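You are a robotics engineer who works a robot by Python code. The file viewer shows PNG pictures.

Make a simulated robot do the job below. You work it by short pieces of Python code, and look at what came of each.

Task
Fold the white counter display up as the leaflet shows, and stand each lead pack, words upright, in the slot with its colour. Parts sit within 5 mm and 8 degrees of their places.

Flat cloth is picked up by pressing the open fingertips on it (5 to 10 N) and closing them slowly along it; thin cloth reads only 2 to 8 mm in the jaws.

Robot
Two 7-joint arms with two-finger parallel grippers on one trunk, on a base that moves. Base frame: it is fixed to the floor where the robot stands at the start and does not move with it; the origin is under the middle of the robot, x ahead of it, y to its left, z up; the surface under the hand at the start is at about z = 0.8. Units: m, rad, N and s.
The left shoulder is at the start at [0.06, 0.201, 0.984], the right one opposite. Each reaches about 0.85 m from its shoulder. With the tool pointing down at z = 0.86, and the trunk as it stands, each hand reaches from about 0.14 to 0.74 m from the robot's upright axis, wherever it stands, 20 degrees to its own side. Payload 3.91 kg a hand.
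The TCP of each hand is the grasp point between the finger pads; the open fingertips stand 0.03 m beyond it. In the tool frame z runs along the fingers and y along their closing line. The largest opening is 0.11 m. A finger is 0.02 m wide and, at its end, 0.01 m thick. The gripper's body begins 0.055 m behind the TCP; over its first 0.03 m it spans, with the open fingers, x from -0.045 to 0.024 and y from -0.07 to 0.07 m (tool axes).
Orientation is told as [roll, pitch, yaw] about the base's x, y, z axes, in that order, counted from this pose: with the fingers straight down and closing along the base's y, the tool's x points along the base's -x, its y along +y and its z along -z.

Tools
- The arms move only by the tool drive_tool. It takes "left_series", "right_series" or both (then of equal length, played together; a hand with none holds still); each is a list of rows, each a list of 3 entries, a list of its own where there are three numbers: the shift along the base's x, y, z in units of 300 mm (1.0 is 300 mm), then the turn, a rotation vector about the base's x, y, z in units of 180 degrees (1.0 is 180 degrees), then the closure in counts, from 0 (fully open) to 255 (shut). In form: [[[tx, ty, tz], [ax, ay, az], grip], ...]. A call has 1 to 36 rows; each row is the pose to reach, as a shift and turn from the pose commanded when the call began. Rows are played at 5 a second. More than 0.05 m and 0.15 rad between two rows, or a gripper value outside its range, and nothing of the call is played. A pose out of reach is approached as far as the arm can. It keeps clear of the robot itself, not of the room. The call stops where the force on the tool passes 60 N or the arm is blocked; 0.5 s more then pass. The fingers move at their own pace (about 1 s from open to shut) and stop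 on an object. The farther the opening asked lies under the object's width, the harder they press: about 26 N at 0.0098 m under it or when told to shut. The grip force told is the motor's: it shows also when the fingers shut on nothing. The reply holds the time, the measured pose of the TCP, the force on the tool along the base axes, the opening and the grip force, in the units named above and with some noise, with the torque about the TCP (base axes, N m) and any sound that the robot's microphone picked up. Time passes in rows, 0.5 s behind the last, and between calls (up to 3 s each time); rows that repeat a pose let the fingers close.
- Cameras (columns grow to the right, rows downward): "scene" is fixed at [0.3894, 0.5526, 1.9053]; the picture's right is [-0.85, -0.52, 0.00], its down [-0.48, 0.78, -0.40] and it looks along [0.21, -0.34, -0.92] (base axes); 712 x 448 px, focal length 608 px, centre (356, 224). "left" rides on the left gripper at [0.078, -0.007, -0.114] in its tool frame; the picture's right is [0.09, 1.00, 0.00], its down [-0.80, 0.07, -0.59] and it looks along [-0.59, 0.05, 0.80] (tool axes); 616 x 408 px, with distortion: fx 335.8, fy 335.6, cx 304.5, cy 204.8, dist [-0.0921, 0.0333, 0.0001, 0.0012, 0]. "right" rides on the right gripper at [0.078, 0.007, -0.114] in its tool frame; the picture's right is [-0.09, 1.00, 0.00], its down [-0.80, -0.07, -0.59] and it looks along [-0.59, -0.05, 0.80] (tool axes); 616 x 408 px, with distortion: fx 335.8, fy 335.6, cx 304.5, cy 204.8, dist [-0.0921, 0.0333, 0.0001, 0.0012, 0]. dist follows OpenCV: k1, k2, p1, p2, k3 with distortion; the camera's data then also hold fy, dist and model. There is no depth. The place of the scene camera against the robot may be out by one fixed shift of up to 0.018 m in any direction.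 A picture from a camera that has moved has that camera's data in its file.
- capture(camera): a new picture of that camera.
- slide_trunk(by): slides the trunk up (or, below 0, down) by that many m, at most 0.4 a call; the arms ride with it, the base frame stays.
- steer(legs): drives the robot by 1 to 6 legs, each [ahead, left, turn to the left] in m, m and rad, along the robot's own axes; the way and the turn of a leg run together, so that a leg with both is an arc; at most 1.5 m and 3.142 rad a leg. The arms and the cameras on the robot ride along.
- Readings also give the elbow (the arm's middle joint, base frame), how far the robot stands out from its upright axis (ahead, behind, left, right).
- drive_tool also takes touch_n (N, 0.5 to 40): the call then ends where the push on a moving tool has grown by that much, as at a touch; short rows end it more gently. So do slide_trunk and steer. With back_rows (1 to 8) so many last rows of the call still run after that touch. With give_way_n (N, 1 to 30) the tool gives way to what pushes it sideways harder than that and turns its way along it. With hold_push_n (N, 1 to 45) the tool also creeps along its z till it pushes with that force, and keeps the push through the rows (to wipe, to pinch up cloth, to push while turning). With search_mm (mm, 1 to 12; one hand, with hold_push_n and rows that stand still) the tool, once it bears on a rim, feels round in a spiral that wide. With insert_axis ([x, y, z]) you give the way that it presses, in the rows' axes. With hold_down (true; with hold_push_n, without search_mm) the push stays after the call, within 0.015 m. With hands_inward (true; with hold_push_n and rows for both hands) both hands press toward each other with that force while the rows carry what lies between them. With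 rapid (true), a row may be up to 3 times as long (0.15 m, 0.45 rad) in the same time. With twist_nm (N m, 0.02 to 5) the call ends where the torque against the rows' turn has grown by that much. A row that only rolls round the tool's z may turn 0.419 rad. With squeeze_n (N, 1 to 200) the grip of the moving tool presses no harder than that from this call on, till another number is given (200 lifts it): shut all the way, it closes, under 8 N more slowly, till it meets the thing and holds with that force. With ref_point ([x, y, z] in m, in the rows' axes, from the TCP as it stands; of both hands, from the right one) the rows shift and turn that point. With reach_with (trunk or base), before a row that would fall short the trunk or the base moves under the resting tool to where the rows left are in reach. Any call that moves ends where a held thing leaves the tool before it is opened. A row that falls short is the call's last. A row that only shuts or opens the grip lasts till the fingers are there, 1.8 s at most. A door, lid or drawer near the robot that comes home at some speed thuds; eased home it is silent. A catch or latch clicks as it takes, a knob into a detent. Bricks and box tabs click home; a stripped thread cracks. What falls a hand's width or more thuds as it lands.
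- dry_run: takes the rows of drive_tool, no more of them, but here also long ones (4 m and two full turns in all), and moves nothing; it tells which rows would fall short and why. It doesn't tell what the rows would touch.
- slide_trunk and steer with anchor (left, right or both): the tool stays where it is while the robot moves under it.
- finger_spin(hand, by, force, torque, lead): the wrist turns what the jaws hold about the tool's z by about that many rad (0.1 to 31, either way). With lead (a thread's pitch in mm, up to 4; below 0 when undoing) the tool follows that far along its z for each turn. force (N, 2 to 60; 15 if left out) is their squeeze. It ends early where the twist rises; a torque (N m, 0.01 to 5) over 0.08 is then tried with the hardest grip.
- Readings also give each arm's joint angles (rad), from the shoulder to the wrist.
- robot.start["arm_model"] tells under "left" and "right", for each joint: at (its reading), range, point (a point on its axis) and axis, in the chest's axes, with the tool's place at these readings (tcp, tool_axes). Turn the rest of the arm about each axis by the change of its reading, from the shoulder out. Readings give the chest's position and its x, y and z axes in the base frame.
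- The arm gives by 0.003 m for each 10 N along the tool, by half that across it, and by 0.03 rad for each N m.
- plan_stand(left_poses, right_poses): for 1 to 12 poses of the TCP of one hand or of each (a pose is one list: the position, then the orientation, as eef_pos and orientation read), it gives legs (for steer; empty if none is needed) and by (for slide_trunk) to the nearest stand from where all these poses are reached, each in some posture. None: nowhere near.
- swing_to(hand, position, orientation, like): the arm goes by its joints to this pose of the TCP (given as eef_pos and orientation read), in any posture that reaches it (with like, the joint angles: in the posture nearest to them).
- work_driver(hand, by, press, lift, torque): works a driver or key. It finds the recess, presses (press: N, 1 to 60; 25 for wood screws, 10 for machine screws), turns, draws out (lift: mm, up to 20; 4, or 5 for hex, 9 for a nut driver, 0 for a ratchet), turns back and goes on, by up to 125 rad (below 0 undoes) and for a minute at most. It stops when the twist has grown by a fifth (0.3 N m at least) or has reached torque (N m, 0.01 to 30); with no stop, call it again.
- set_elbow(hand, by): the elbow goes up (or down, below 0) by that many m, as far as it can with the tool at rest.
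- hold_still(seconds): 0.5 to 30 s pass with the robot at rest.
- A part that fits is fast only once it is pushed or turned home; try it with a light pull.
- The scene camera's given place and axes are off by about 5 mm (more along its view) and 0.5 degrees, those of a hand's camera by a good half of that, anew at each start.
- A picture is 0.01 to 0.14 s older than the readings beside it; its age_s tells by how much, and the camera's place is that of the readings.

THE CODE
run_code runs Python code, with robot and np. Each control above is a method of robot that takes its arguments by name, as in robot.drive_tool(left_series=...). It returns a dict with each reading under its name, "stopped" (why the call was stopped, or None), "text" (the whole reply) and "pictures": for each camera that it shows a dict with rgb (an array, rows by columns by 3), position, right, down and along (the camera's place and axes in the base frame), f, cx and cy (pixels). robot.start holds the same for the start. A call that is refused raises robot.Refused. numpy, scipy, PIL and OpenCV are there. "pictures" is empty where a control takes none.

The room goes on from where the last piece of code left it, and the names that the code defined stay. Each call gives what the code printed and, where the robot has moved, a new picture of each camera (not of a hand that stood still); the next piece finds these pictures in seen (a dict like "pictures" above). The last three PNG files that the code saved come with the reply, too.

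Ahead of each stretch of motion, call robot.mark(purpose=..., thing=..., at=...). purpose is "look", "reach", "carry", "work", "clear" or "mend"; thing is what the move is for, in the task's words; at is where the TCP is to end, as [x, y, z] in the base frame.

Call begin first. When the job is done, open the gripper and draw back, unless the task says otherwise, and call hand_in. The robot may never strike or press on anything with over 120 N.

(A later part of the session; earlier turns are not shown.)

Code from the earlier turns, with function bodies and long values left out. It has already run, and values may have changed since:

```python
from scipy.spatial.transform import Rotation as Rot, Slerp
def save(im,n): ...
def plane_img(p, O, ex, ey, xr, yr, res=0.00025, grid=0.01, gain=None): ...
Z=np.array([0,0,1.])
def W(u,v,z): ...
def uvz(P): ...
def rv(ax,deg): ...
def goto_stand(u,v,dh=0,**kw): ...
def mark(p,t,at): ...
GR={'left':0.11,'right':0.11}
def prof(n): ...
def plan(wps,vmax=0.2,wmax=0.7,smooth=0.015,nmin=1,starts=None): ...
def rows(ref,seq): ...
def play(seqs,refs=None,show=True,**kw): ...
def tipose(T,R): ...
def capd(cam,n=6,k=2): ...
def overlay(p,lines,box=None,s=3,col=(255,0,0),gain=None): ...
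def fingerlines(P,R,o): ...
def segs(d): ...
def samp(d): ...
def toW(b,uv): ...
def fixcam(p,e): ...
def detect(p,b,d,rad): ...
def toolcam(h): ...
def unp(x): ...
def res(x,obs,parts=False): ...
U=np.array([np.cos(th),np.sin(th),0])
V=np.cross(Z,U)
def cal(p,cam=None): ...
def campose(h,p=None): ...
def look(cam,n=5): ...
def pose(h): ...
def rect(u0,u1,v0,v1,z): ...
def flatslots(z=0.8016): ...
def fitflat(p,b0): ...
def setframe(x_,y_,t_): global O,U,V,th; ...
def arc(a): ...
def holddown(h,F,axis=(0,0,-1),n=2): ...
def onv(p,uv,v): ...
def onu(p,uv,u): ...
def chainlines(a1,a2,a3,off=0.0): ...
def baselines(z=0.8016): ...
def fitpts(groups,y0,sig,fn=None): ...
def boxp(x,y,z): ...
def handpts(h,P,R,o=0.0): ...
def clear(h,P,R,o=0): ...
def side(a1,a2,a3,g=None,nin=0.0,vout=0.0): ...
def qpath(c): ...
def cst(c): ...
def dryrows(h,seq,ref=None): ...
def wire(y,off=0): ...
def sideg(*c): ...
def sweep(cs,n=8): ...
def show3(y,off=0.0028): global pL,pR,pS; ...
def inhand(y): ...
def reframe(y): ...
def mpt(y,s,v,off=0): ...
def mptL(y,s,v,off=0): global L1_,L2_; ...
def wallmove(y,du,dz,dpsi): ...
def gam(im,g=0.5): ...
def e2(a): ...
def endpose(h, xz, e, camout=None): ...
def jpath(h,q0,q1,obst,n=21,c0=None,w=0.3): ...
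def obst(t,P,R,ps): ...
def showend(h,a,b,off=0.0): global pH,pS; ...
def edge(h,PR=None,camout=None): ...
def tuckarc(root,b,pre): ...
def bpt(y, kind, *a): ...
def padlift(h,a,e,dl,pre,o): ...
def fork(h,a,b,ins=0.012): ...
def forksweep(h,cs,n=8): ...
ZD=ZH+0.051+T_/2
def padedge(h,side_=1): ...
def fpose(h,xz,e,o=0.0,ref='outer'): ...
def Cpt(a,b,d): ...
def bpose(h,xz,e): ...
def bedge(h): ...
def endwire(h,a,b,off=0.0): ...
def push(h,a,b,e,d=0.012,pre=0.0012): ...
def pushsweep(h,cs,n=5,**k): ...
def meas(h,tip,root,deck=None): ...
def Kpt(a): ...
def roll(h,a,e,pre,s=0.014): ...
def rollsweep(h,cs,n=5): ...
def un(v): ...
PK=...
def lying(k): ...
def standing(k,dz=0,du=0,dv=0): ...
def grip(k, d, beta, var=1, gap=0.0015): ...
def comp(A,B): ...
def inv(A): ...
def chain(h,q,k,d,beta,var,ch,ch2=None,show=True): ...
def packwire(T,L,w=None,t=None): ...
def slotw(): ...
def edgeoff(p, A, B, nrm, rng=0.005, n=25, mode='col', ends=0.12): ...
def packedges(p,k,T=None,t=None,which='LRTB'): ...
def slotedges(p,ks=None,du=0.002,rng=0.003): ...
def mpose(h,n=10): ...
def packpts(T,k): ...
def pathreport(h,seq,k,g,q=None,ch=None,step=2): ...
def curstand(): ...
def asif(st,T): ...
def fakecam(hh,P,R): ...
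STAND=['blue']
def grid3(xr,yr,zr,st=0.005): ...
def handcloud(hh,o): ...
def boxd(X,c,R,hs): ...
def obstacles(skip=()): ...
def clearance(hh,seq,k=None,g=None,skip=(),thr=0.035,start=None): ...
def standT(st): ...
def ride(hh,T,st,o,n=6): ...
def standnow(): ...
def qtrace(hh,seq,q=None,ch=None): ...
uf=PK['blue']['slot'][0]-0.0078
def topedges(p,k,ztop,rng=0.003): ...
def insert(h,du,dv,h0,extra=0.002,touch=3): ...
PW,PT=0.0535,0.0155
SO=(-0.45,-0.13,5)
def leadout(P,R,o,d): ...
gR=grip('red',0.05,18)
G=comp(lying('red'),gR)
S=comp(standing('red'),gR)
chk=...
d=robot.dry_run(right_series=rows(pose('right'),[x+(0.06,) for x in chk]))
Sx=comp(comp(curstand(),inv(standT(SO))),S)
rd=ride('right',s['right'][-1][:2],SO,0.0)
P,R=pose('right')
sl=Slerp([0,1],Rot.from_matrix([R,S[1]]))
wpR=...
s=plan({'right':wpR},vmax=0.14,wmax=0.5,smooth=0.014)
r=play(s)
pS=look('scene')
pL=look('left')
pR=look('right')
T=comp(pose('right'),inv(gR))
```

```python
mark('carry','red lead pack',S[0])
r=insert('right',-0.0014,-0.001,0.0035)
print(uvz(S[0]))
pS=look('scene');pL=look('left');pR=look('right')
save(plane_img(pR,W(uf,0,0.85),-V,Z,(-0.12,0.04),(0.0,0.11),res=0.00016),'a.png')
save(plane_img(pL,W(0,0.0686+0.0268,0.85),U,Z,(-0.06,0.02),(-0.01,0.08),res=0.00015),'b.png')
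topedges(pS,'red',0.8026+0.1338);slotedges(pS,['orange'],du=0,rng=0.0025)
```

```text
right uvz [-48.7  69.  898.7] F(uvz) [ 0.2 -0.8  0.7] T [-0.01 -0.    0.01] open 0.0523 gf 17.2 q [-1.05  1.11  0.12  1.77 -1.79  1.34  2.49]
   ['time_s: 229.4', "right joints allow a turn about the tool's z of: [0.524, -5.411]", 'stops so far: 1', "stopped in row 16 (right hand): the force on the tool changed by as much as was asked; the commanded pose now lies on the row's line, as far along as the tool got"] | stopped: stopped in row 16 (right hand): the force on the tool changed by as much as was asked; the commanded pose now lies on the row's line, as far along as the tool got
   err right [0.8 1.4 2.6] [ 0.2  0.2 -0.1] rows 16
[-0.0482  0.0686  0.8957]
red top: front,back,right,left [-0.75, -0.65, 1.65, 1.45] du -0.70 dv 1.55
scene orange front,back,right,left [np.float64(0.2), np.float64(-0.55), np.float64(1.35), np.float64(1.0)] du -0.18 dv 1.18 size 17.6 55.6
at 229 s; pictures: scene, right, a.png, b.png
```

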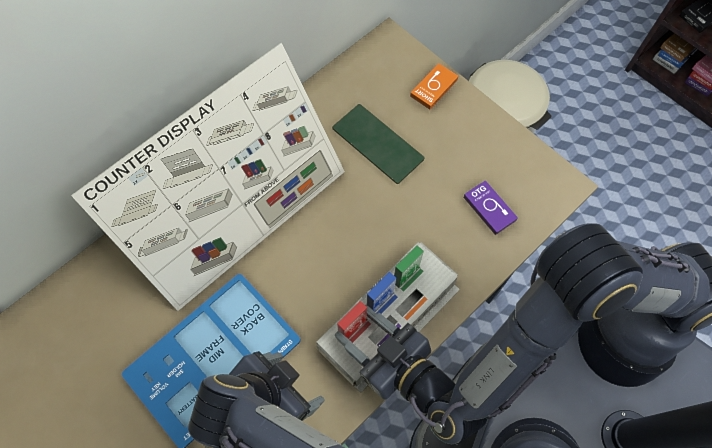

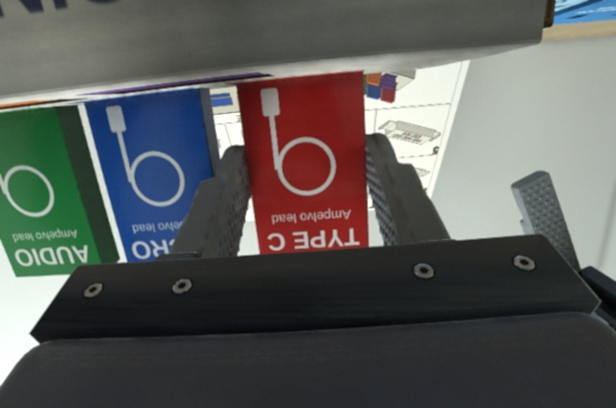

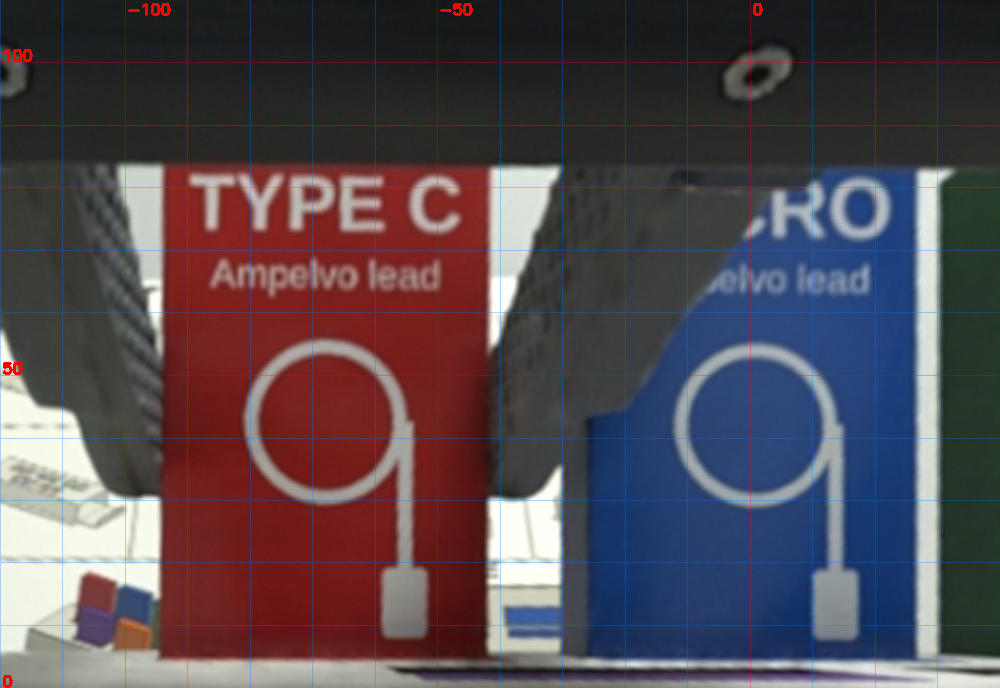

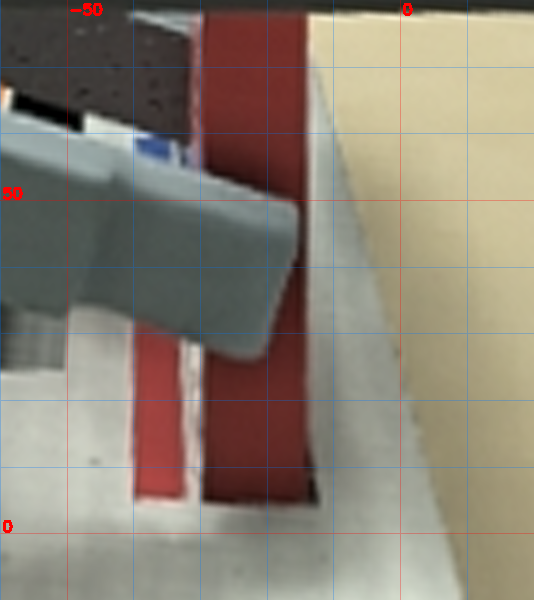

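```python
STAND.append('red');PW=0.053
PK['orange']['L']=PK['purple']['L']=0.100
gO=grip('orange',0.027,38);G=comp(lying('orange'),gO);S=comp(standing('orange'),gO)
P,R=pose('right')
dd=un(-U+0.6*Z);lo_=leadout(P,R,0.0585,dd)
sl=Slerp([0,1],Rot.from_matrix([R,G[1]]))
GR['right']=0.0585
wpR=[(P+0.042*dd,R,0.0585),(W(-0.08,-0.04,0.99),sl(0.2).as_matrix(),0.065),(W(0.05,-0.23,0.97),sl(0.58).as_matrix(),0.075),(G[0]+0.045*Z,G[1],0.075)]
s=plan({'right':wpR},smooth=0.012,vmax=0.18,wmax=0.55,starts={'right':lo_[-1][:2]})
GR['right']=0.0
full=lo_+s['right']
Q,E=qtrace('right',full);print(len(Q),'maxdq %.2f'%np.abs(np.diff(Q,axis=0)).max(),'min|q6| %.2f'%np.abs(Q[:,5]).min(),np.round(Q[-1],2),'%.3f'%E)
print([np.round(uvz(x[0])*1000,1) for x in full[2:8]])
clearance('right',s['right'][1:]+[G+(0.07,)],thr=0.05)
print(robot.dry_run(right_series=rows(pose('right'),full+[G+(0.07,)]))['text'])
```

```text
29 maxdq 0.25 min|q6| 0.82 [-0.06  1.09 -0.06  0.83 -0.98  1.4  -1.27] 0.000
[array([-52.2,  69. , 900.8]), array([-59. ,  69. , 904.9]), array([-67.4,  68.8, 910. ]), array([-83.4,  59.5, 925.9]), array([-83.2,  34. , 942.7]), array([-82.1,   8.5, 959. ])]
right {'fing-red': (21.7, -0.5), 'fing-blue': (19.4, 0.5), 'fing-green': (0.5, 7.5), 'fing-orange': (8.5, 23), 'fing-table': (1.5, 23)}
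every row is in reach
at 229 s; pictures: scene
```

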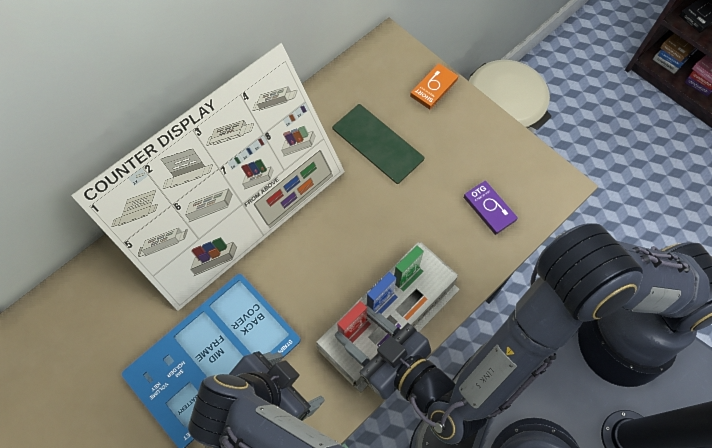

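```python
def mind(hh,seq,names):
    ob=obstacles();m=1
    for a,b in zip(seq[:-1],seq[1:]):
        for t in (0,0.5):
            P_=a[0]+(b[0]-a[0])*t;R_=Slerp([0,1],Rot.from_matrix([a[1],b[1]]))(t).as_matrix();X=P_+np.vstack(list(handcloud(hh,max(b[2],PW)).values()))@R_.T
            m=min(m,min(boxd(X,*ob[n]) for n in names))
    return m
GR['right']=0.0585
wpR=[(P+0.047*dd,R,0.0585),(W(-0.08,-0.10,1.0),sl(0.27).as_matrix(),0.065),(W(0.06,-0.26,0.965),sl(0.62).as_matrix(),0.075),(G[0]+0.045*Z,G[1],0.075)]
s=plan({'right':wpR},smooth=0.012,vmax=0.18,wmax=0.55,starts={'right':lo_[-1][:2]})
GR['right']=0.0
full=lo_+s['right']
dm=mind('right',s['right'][1:],['red','blue','green','display','leaflet','purple']);print(dm)
d=robot.dry_run(right_series=rows(pose('right'),full+[G+(0.07,)]));print(d['text'])
if dm>0.018 and 'every row' in d['text']:
    mark('reach','orange lead pack',G[0])
    r=play({'right':full})
    pR=look('right');pS=look('scene')
    packedges(pR,'orange')
    save(overlay(pR,packwire(lying('orange'),0.1),s=2),'a.png')
    for k in ('red','blue','green'): topedges(pS,k,0.8026+0.1338)
    slotedges(pS,['purple','orange'],du=0,rng=0.0025)
```

```text
0.021663775709718853
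every row is in reach
right uvz [ 227.7 -396.9  874.9] F(uvz) [-0.5  0.7  0.7] T [-0.01 -0.    0.  ] open 0.0742 gf 0.0 q [-0.04  1.08 -0.    0.85 -1.02  1.41 -1.25]
   ['time_s: 236.1', "right joints allow a turn about the tool's z of: [4.712, -1.745]", 'stops so far: 1'] | stopped: None
   err right [-0.6 -0.7 -1.4] [0.2 0.5 0.2] rows 29
orange L (array([0.28, 0.84, 0.55, 0.08]), 25)
orange R (array([1.17, 0.95, 1.05, 0.05]), 25)
orange T (array([0.12, 0.67, 0.45, 0.11]), 25)
orange B (array([0.77, 0.86, 0.8 , 0.04]), 25)
red top: front,back,right,left [-1.4, -0.8, 0.15, 0.48] du -1.10 dv 0.32
blue top: front,back,right,left [-0.5, 0.55, -1.85, -1.47] du 0.03 dv -1.66
green top: front,back,right,left [-1.45, -1.0, -0.4, 0.15] du -1.23 dv -0.12
scene purple front,back,right,left [np.float64(0.35), np.float64(-0.5), np.float64(-0.2), np.float64(-0.2)] du -0.08 dv -0.20 size 17.4 56.0
scene orange front,back,right,left [np.float64(0.0), np.float64(-0.6), np.float64(0.3), np.float64(-0.35)] du -0.30 dv -0.02 size 17.7 55.4
at 236 s; pictures: scene, right, a.png
```

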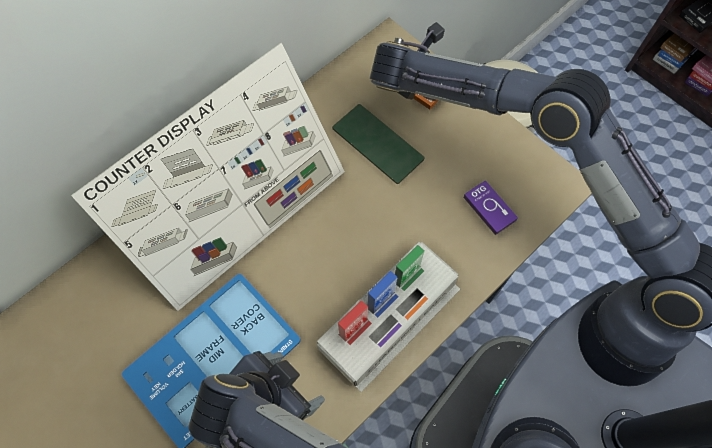

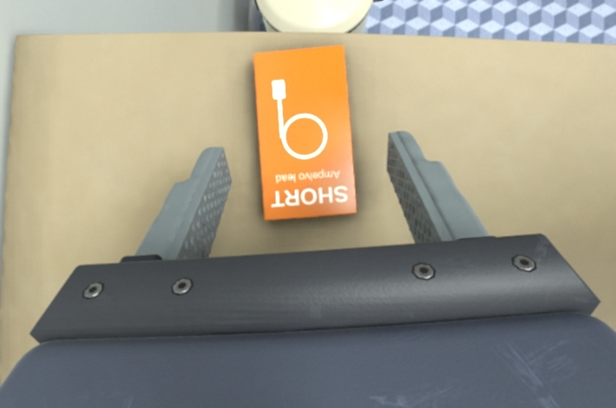

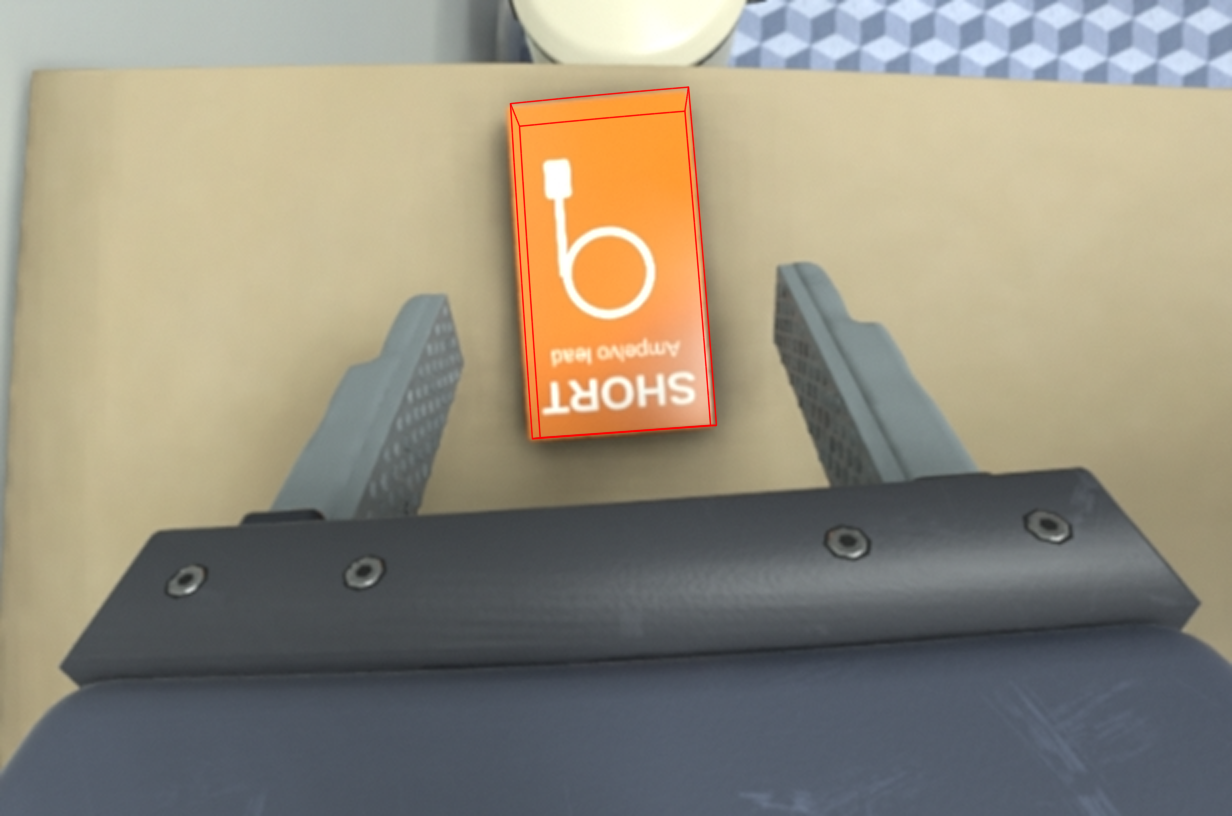

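```python
for k in PK: PK[k]['slot']=(PK[k]['slot'][0]-0.0001,PK[k]['slot'][1]-0.0011)
c,R=lying('orange');PK['orange']['c']=PK['orange']['c']+0.0008*R[:2,0]+0.0006*R[:2,1]
G=comp(lying('orange'),gO);S=comp(standing('orange'),gO)
s=plan({'right':[(G[0],G[1],0.068)]},vmax=0.08)
s['right']+=[(G[0],G[1],0.068),(G[0],G[1],0.0)]
mark('reach','orange lead pack',G[0])
r=play(s)
pR=look('right');pR_gO=pR;packedges(pR,'orange')
P,R=pose('right');sl=Slerp([0,1],Rot.from_matrix([R,S[1]]))
wpR=[(P+0.035*Z,R,0.0),(W(0.10,-0.30,0.925),sl(0.42).as_matrix(),0.0),(W(-0.085,-0.18,0.97),sl(0.85).as_matrix(),0.0),(S[0]+0.082*Z-0.003*U,S[1],0.0),(S[0]+0.058*Z,S[1],0.0)]
s=plan({'right':wpR},vmax=0.15,wmax=0.55,smooth=0.012)
Q,E=qtrace('right',s['right']);print(len(Q),'maxdq %.2f'%np.abs(np.diff(Q,axis=0)).max(),'min|q6| %.2f'%np.abs(Q[:,5]).min(),np.round(Q[-1],2),'%.3f'%E)
clearance('right',s['right'][1:],'orange',gO,thr=0.04);clearance('right',s['right'][1:-3],'orange',gO,thr=0.04)
print(robot.dry_run(right_series=rows(pose('right'),s['right']+[S+(0,)]))['text'])
```

```text
right uvz [ 229.9 -396.6  831.4] F(uvz) [-0.4 -0.2 -0.3] T [ 0.02 -0.01  0.  ] open 0.0522 gf 18.0 q [-0.02  1.14 -0.02  0.86 -1.03  1.34 -1.2 ]
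   ['time_s: 238.5', "right joints allow a turn about the tool's z of: [4.363, -1.745]", 'stops so far: 1'] | stopped: None
   err right [ 0.9 -1.1  0.1] [ 0.  -0.1  0.1] rows 7
orange L (array([1.73, 3.22, 2.27, 0.17]), 24)
orange R (array([1.96, 1.87, 1.95, 0.13]), 24)
orange T (array([-2.13, -1.75, -1.9 ,  0.1 ]), 25)
orange B None
26 maxdq 0.25 min|q6| 0.70 [-1.04  0.62  0.08  2.08 -1.43  1.03  2.2 ] 0.000
right {'fing-table': (30.8, -0.5), 'pack-table': (28.8, -0.5), 'pack-purple': (30.1, 11), 'pack-display': (7.0, 23), 'fing-green': (26.5, 23), 'pack-green': (24.5, 23), 'pack-blue': (24.5, 23), 'fing-blue': (26.5, 23)}
right {'fing-table': (30.8, -0.5), 'pack-table': (28.8, -0.5), 'pack-purple': (30.1, 11), 'pack-display': (19.7, 17.5), 'fing-green': (36.5, 18.5), 'pack-green': (27.2, 20), 'pack-blue': (38.2, 20)}
every row is in reach
at 239 s; pictures: scene, right
```

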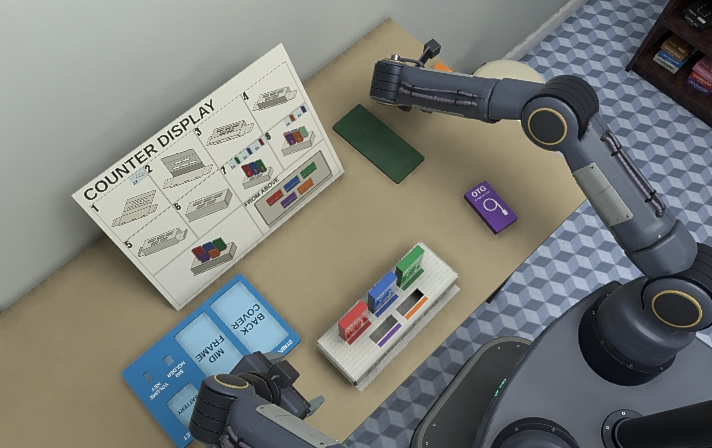

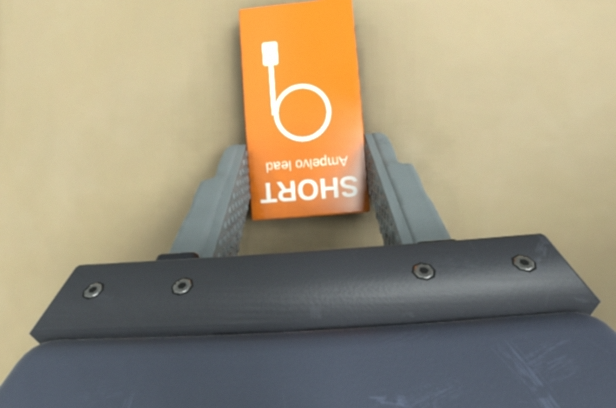

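```python
mark('carry','orange lead pack',S[0])
r=play(s)
def hoverlook(k,g):
    global pS,pL,pR
    pS=look('scene');pL=look('left');pR=look('right');u,v=PK[k]['slot']
    T=comp(pose('right'),inv(g));print(uvz(T[0]-T[1][:,1]*0.05))
    save(overlay(pR,[],box=(200,0,420,90),s=5),'a.png')
    save(plane_img(pL,W(0,v+0.0265,0.85),U,Z,(-0.10,-0.02),(-0.01,0.05),res=0.0001),'b.png')
    save(plane_img(pS,W(0,0,ZD),-V,U,(-0.08,0.11),(-0.11,0.02),res=0.0002),'c.png')
    topedges(pS,k,0.8595+0.1)
hoverlook('orange',gO);slotedges(pS,['purple'],du=0,rng=0.0025)
```

```text
right uvz [-87.9 -34.7 952.3] F(uvz) [ 0.6 -0.2  0.2] T [-0.05 -0.01 -0.03] open 0.0522 gf 17.4 q [-0.94  0.62  0.21  2.09 -1.46  1.1   2.2 ]
   ['time_s: 244.0', "right joints allow a turn about the tool's z of: [0.698, -5.236]", 'stops so far: 1'] | stopped: None
   err right [-1.4 -0.2  0.2] [-0.1  0.2 -0. ] rows 25
[-0.0645 -0.0348  0.8608]
orange top: front,back,right,left [-0.75, -0.3, 0.75, 1.05] du -0.53 dv 0.90
scene purple front,back,right,left [np.float64(0.45), np.float64(-0.55), np.float64(1.05), np.float64(0.8)] du -0.05 dv 0.93 size 17.3 55.8
at 244 s; pictures: scene, right, a.png, b.png, c.png
```

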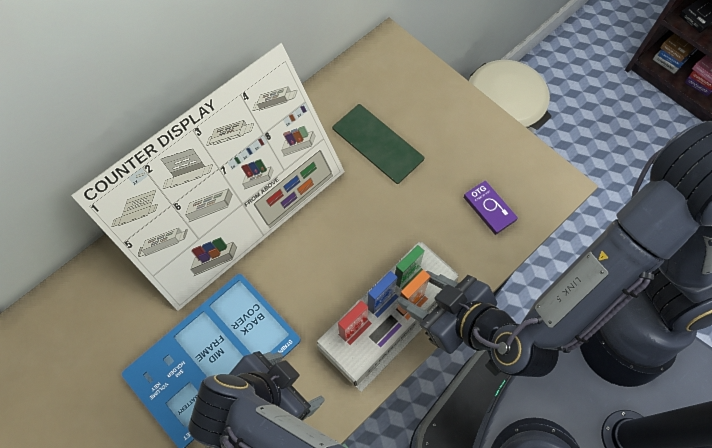

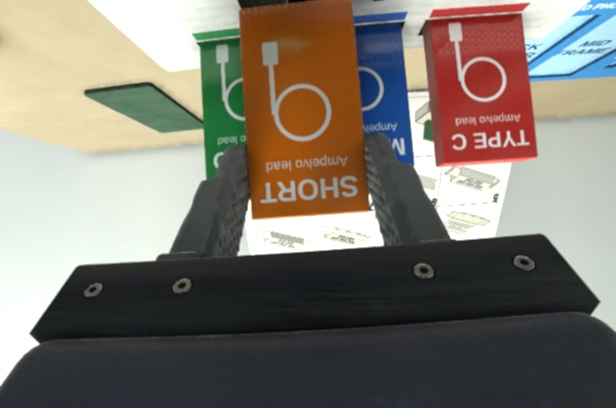

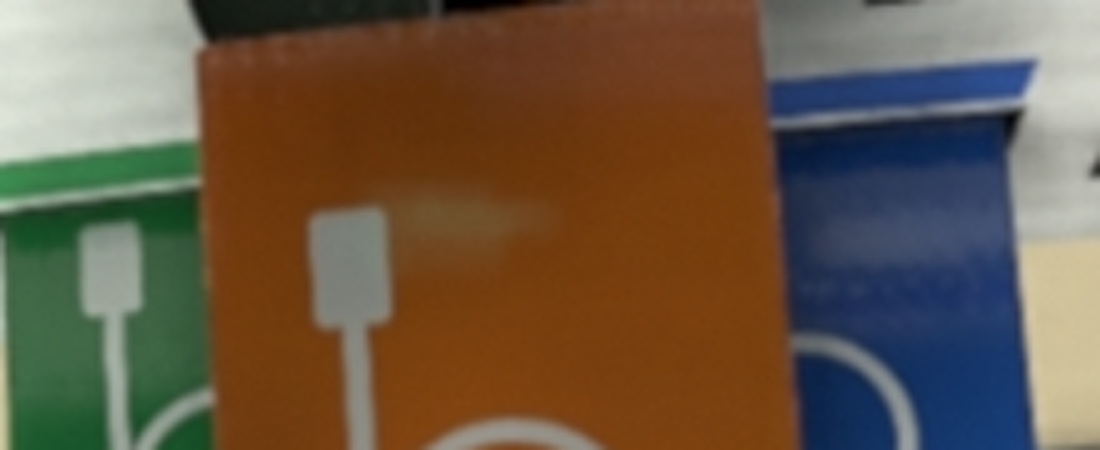

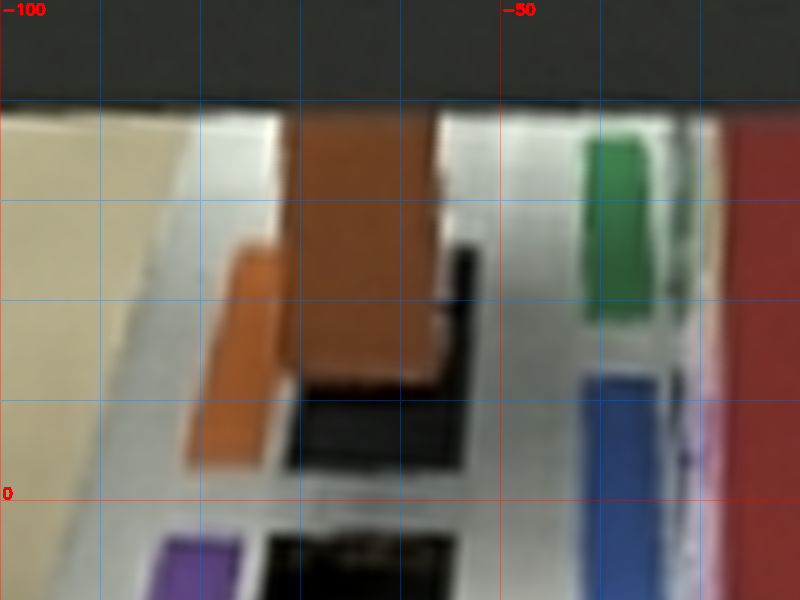

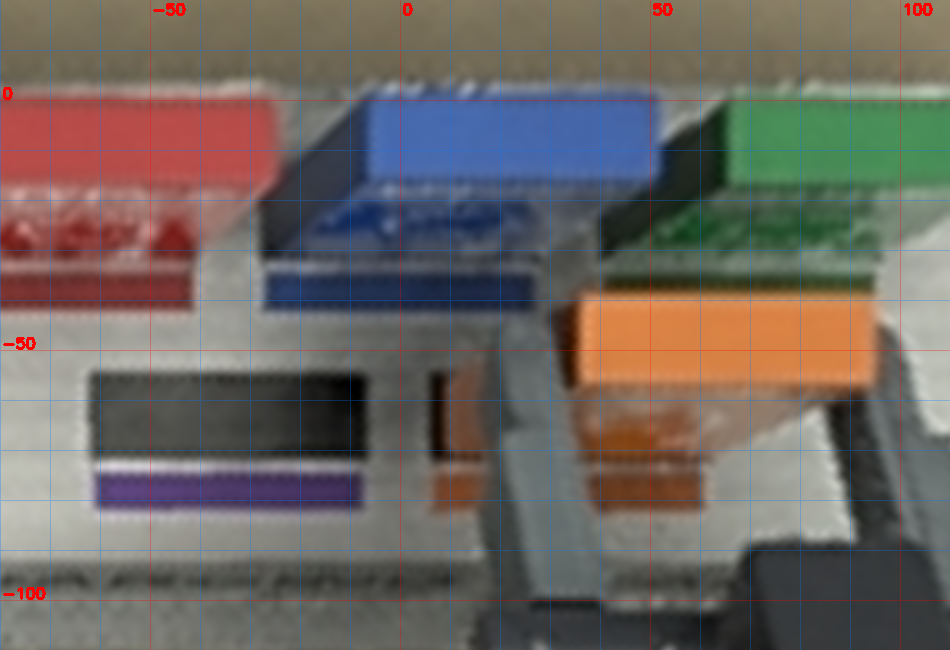

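```python
mark('carry','orange lead pack',S[0])
r=insert('right',0.0013,-0.0006,0.008)
print(uvz(S[0]))
pS=look('scene');pL=look('left');pR=look('right')
save(overlay(pR,[],box=(180,60,460,260),s=4),'a.png')
save(plane_img(pL,W(0,PK['orange']['slot'][1]+0.0265,0.85),U,Z,(-0.10,-0.02),(-0.01,0.05),res=0.00015),'b.png')
topedges(pS,'orange',0.8026+0.1);slotedges(pS,['purple'],du=0,rng=0.0025)
```

```text
right uvz [-86.6 -32.9 893.8] F(uvz) [ 0.5 -1.1 -0.7] T [-0.03  0.01  0.01] open 0.0522 gf 17.5 q [-0.93  0.78  0.18  2.12 -1.61  1.08  2.42]
   ['time_s: 248.0', "right joints allow a turn about the tool's z of: [0.524, -5.411]", 'stops so far: 1', "stopped in row 17 (right hand): the force on the tool changed by as much as was asked; the commanded pose now lies on the row's line, as far along as the tool got"] | stopped: stopped in row 17 (right hand): the force on the tool changed by as much as was asked; the commanded pose now lies on the row's line, as far along as the tool got
   err right [-1.5  2.2  2.7] [ 0.1  0.1 -0. ] rows 17
[-0.0864 -0.0345  0.8941]
orange top: front,back,right,left [0.15, 0.2, -1.9, 2.35] du 0.17 dv 0.23
scene purple front,back,right,left [np.float64(0.7), np.float64(-0.3), np.float64(1.75), np.float64(1.4)] du 0.20 dv 1.57 size 17.3 55.6
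at 248 s; pictures: scene, right, a.png, b.png
```

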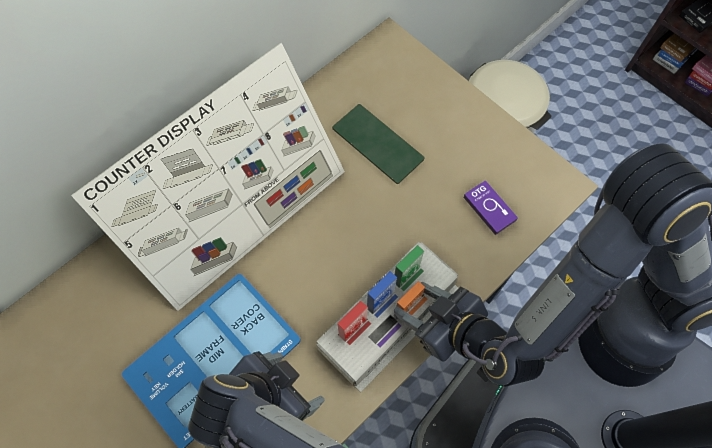

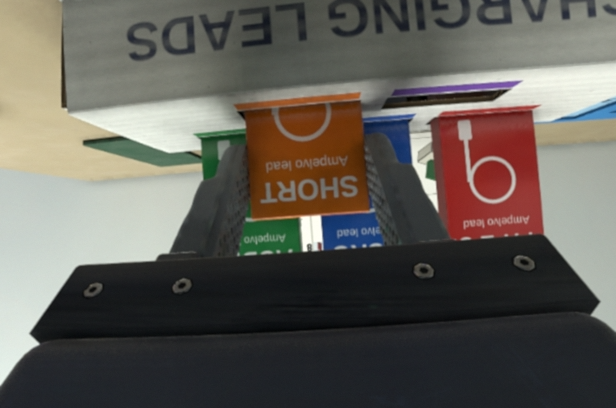

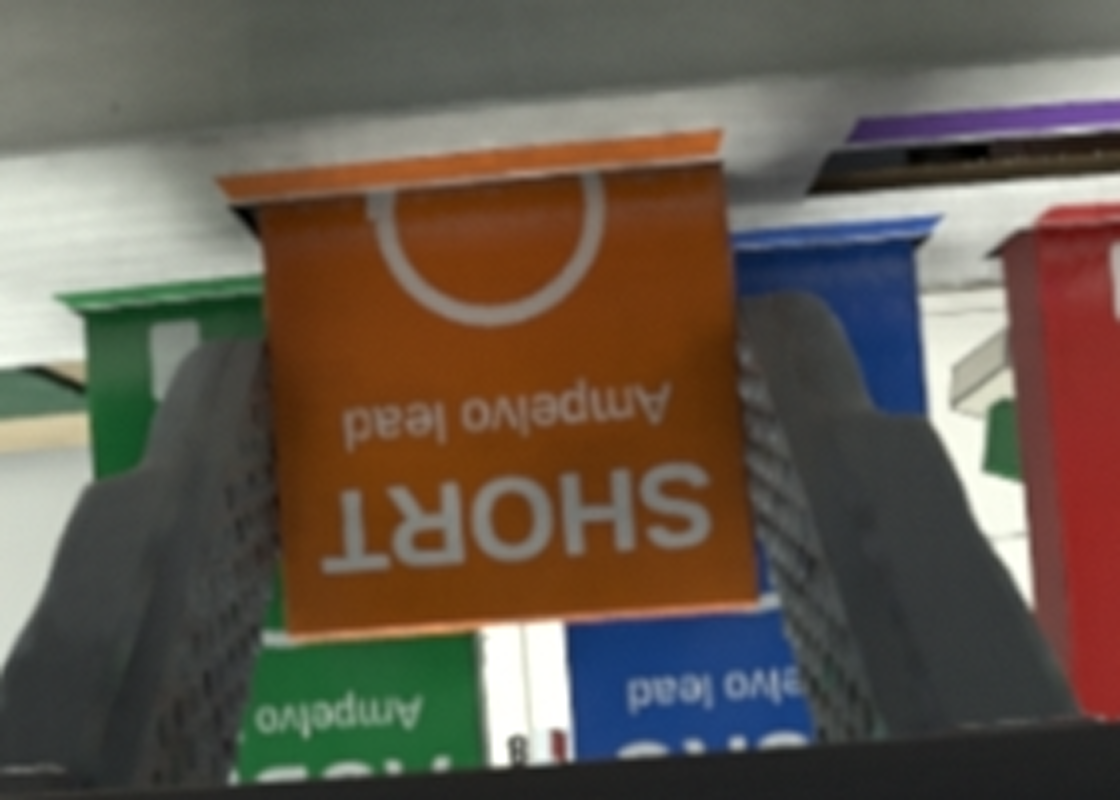

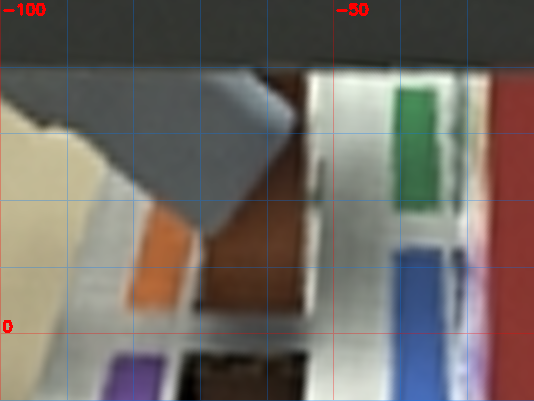

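```python
STAND.append('orange')
packedges(pS,'purple')
gP=grip('purple',0.027,36);G=comp(lying('purple'),gP)
P,R=pose('right')
dd=un(-U+0.9*Z);lo_=[(P,R,0.068)]
sl=Slerp([0,1],Rot.from_matrix([R,G[1]]))
GR['right']=0.068
wpR=[(P+0.055*dd,R,0.068),(W(-0.10,-0.17,0.945),sl(0.45).as_matrix(),0.075),(G[0]+0.045*Z,G[1],0.075)]
s=plan({'right':wpR},smooth=0.012,vmax=0.15,wmax=0.55)
GR['right']=0.0
full=lo_+s['right']
Q,E=qtrace('right',full);print(len(Q),'maxdq %.2f'%np.abs(np.diff(Q,axis=0)).max(),'min|q6| %.2f'%np.abs(Q[:,5]).min(),np.round(Q[-1],2),'%.3f'%E)
dm=mind('right',s['right'][2:],['red','blue','green','display','leaflet','purple','orange']);print(dm)
clearance('right',s['right'],thr=0.03)
d=robot.dry_run(right_series=rows(pose('right'),full+[G+(0.07,)]));print(d['text'])
if dm>0.018 and 'every row' in d['text'] and np.abs(Q[:,5]).min()>0.25:
    mark('reach','purple lead pack',G[0])
    r=play({'right':full})
    pR=look('right');pS=look('scene')
    packedges(pR,'purple')
    save(overlay(pR,packwire(lying('purple'),0.1),s=2),'a.png')
    for k in STAND: topedges(pS,k,0.8026+PK[k]['L'])
    slotedges(pS,['purple'],du=0,rng=0.0025)
```

```text
purple L (array([ 3.36, -1.27,  1.3 ,  0.12]), 15)
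purple R (array([ 4.19, -0.46,  2.17,  0.14]), 16)
purple T (array([-4.46, -3.51, -3.95,  0.15]), 15)
purple B (array([0.41, 3.07, 1.47, 0.12]), 18)
20 maxdq 0.21 min|q6| 0.87 [ 0.12  0.75  0.1   1.42 -0.19  1.57  0.45] 0.000
0.023090222279302523
right {'fing-display': (19.1, -0.5), 'fing-orange': (5.8, -0.5)}
every row is in reach
right uvz [  -1.3 -308.9  875.8] F(uvz) [-0.3 -0.6 -0.5] T [-0.01 -0.02 -0.02] open 0.0755 gf 0.0 q [ 0.16  0.74  0.16  1.43 -0.22  1.58  0.48]
   ['time_s: 252.5', "right joints allow a turn about the tool's z of: [3.491, -4.014]", 'stops so far: 1'] | stopped: None
   err right [-0.9 -2.6 -0.8] [-0.2  0.2 -0.1] rows 19
purple L (array([5.28, 2.05, 3.85, 0.2 ]), 23)
purple R (array([5.16, 0.86, 3.12, 0.05]), 18)
purple T (array([-0.51,  1.68,  0.6 ,  0.05]), 25)
purple B (array([1.25, 3.29, 2.3 , 0.08]), 25)
blue top: front,back,right,left [-0.25, 0.65, -0.25, 0.4] du 0.20 dv 0.08
green top: front,back,right,left [-1.05, -0.6, 1.4, 1.9] du -0.82 dv 1.65
red top: front,back,right,left [-0.95, -0.45, 1.65, 2.05] du -0.70 dv 1.85
orange top: front,back,right,left [0.25, 0.15, 2.0, 2.35] du 0.20 dv 2.17
scene purple front,back,right,left [np.float64(0.8), np.float64(-0.2), np.float64(1.65), np.float64(1.45)] du 0.30 dv 1.55 size 17.3 55.8
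at 252 s; pictures: scene, right, a.png
```

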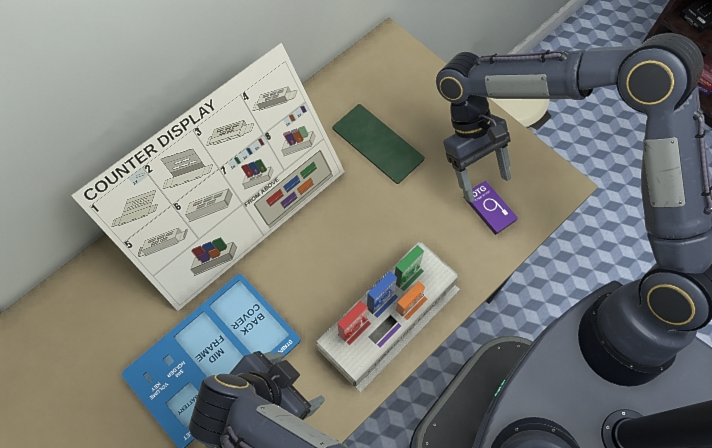

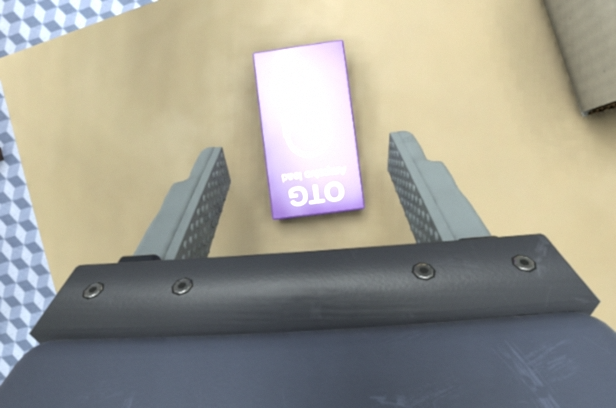

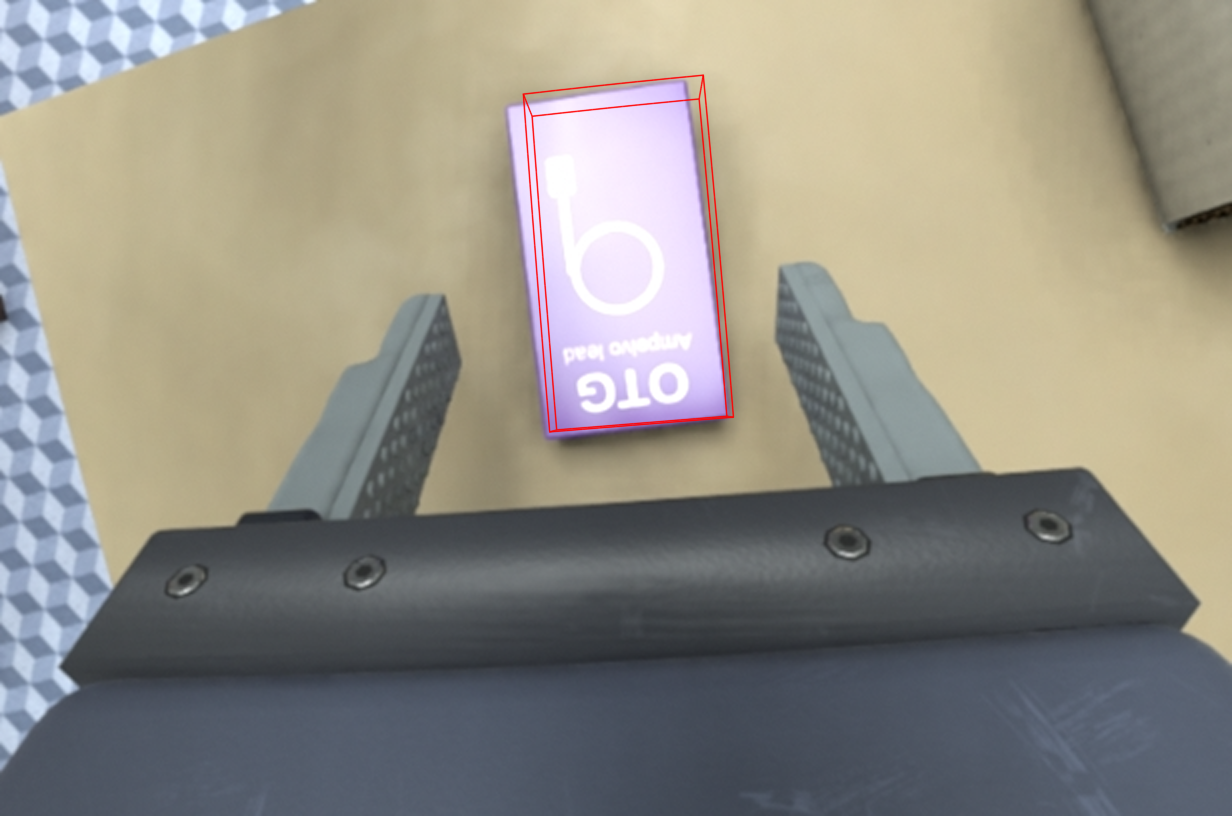

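```python
for k in PK: PK[k]['slot']=(PK[k]['slot'][0]+0.0003,PK[k]['slot'][1]+0.0006)
c,R=lying('purple');PK['purple']['c']=PK['purple']['c']+0.0028*R[:2,0]+0.0015*R[:2,1];PK['purple']['a']=rv(Z,2.35)@PK['purple']['a']
G=comp(lying('purple'),gP);S=comp(standing('purple'),gP)
s=plan({'right':[(G[0],G[1],0.068)]},vmax=0.08)
s['right']+=[(G[0],G[1],0.068),(G[0],G[1],0.0)]
mark('reach','purple lead pack',G[0])
r=play(s)
pR=look('right');pR_gP=pR;packedges(pR,'purple')
P,R=pose('right');sl=Slerp([0,1],Rot.from_matrix([R,S[1]]))
wpR=[(P+0.035*Z,R,0.0),(W(-0.09,-0.12,1.02),sl(0.75).as_matrix(),0.0),(S[0]+0.13*Z-0.003*U+0.003*V,S[1],0.0),(S[0]+0.08*Z+0.001*V,S[1],0.0),(S[0]+0.056*Z,S[1],0.0)]
s=plan({'right':wpR},vmax=0.14,wmax=0.5,smooth=0.012)
Q,E=qtrace('right',s['right']);print(len(Q),'maxdq %.2f'%np.abs(np.diff(Q,axis=0)).max(),'min|q6| %.2f'%np.abs(Q[:,5]).min(),np.round(Q[-1],2),'%.3f'%E)
clearance('right',s['right'][1:],'purple',gP,thr=0.04);clearance('right',s['right'][1:-4],'purple',gP,thr=0.04)
print(robot.dry_run(right_series=rows(pose('right'),s['right']+[S+(0,)]))['text'])
```

```text
right uvz [   1.3 -306.6  832.3] F(uvz) [0.6 0.  1.5] T [ 0.06 -0.03 -0.03] open 0.0525 gf 17.0 q [ 0.18  0.83  0.17  1.43 -0.27  1.5   0.46]
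   ['time_s: 255.2', "right joints allow a turn about the tool's z of: [3.491, -4.014]", 'stops so far: 1'] | stopped: None
   err right [0.6 1.1 0.7] [ 0.2  0.  -0.3] rows 7
purple L (array([1.32, 1.32, 1.35, 0.06]), 25)
purple R (array([-0.37, -0.48, -0.45,  0.06]), 25)
purple T (array([-1.87, -2.05, -1.95,  0.05]), 25)
purple B None
24 maxdq 0.13 min|q6| 1.01 [-1.04  0.8   0.18  1.87 -1.43  1.16  2.18] 0.000
right {'fing-table': (29.6, -0.5), 'pack-table': (27.6, -0.5), 'pack-display': (5.0, 21), 'pack-orange': (15.0, 21), 'pack-blue': (24.5, 21), 'pack-green': (38.0, 16), 'pack-red': (24.5, 21), 'fing-red': (26.2, 21), 'fing-blue': (26.2, 21), 'fing-orange': (21.5, 21)}
right {'fing-table': (29.6, -0.5), 'pack-table': (27.6, -0.5), 'pack-display': (33.7, 8), 'pack-orange': (24.4, 15), 'pack-blue': (31.1, 17), 'pack-green': (38.0, 16), 'pack-red': (31.1, 17)}
every row is in reach
at 255 s; pictures: scene, right
```

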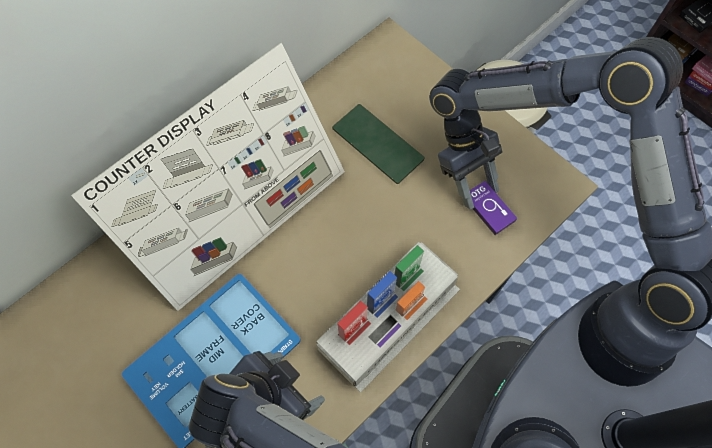

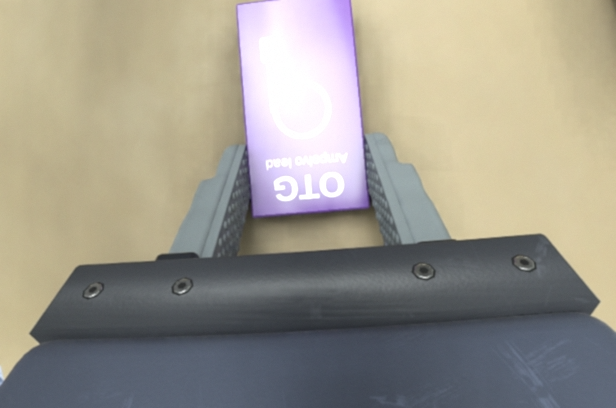

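```python
wpR[-1]=(S[0]+0.057*Z,S[1],0.0)
s=plan({'right':wpR},vmax=0.14,wmax=0.5,smooth=0.012)
mark('carry','purple lead pack',S[0])
r=play(s)
hoverlook('purple',gP)
```

```text
right uvz [-84.8  35.7 948.3] F(uvz) [-0.6 -0.1 -0.3] T [0.   0.03 0.04] open 0.0522 gf 17.3 q [-0.97  0.81  0.27  1.87 -1.48  1.22  2.19]
   ['time_s: 260.3', "right joints allow a turn about the tool's z of: [0.873, -5.061]", 'stops so far: 1'] | stopped: None
   err right [ 1.7  1.6 -2. ] [-0.2 -0.2  0.1] rows 23
[-0.0605  0.0354  0.8578]
purple top: front,back,right,left [0.9, 1.15, 1.73, 2.6] du 1.02 dv 2.17
at 260 s; pictures: scene, right, a.png, b.png, c.png
```

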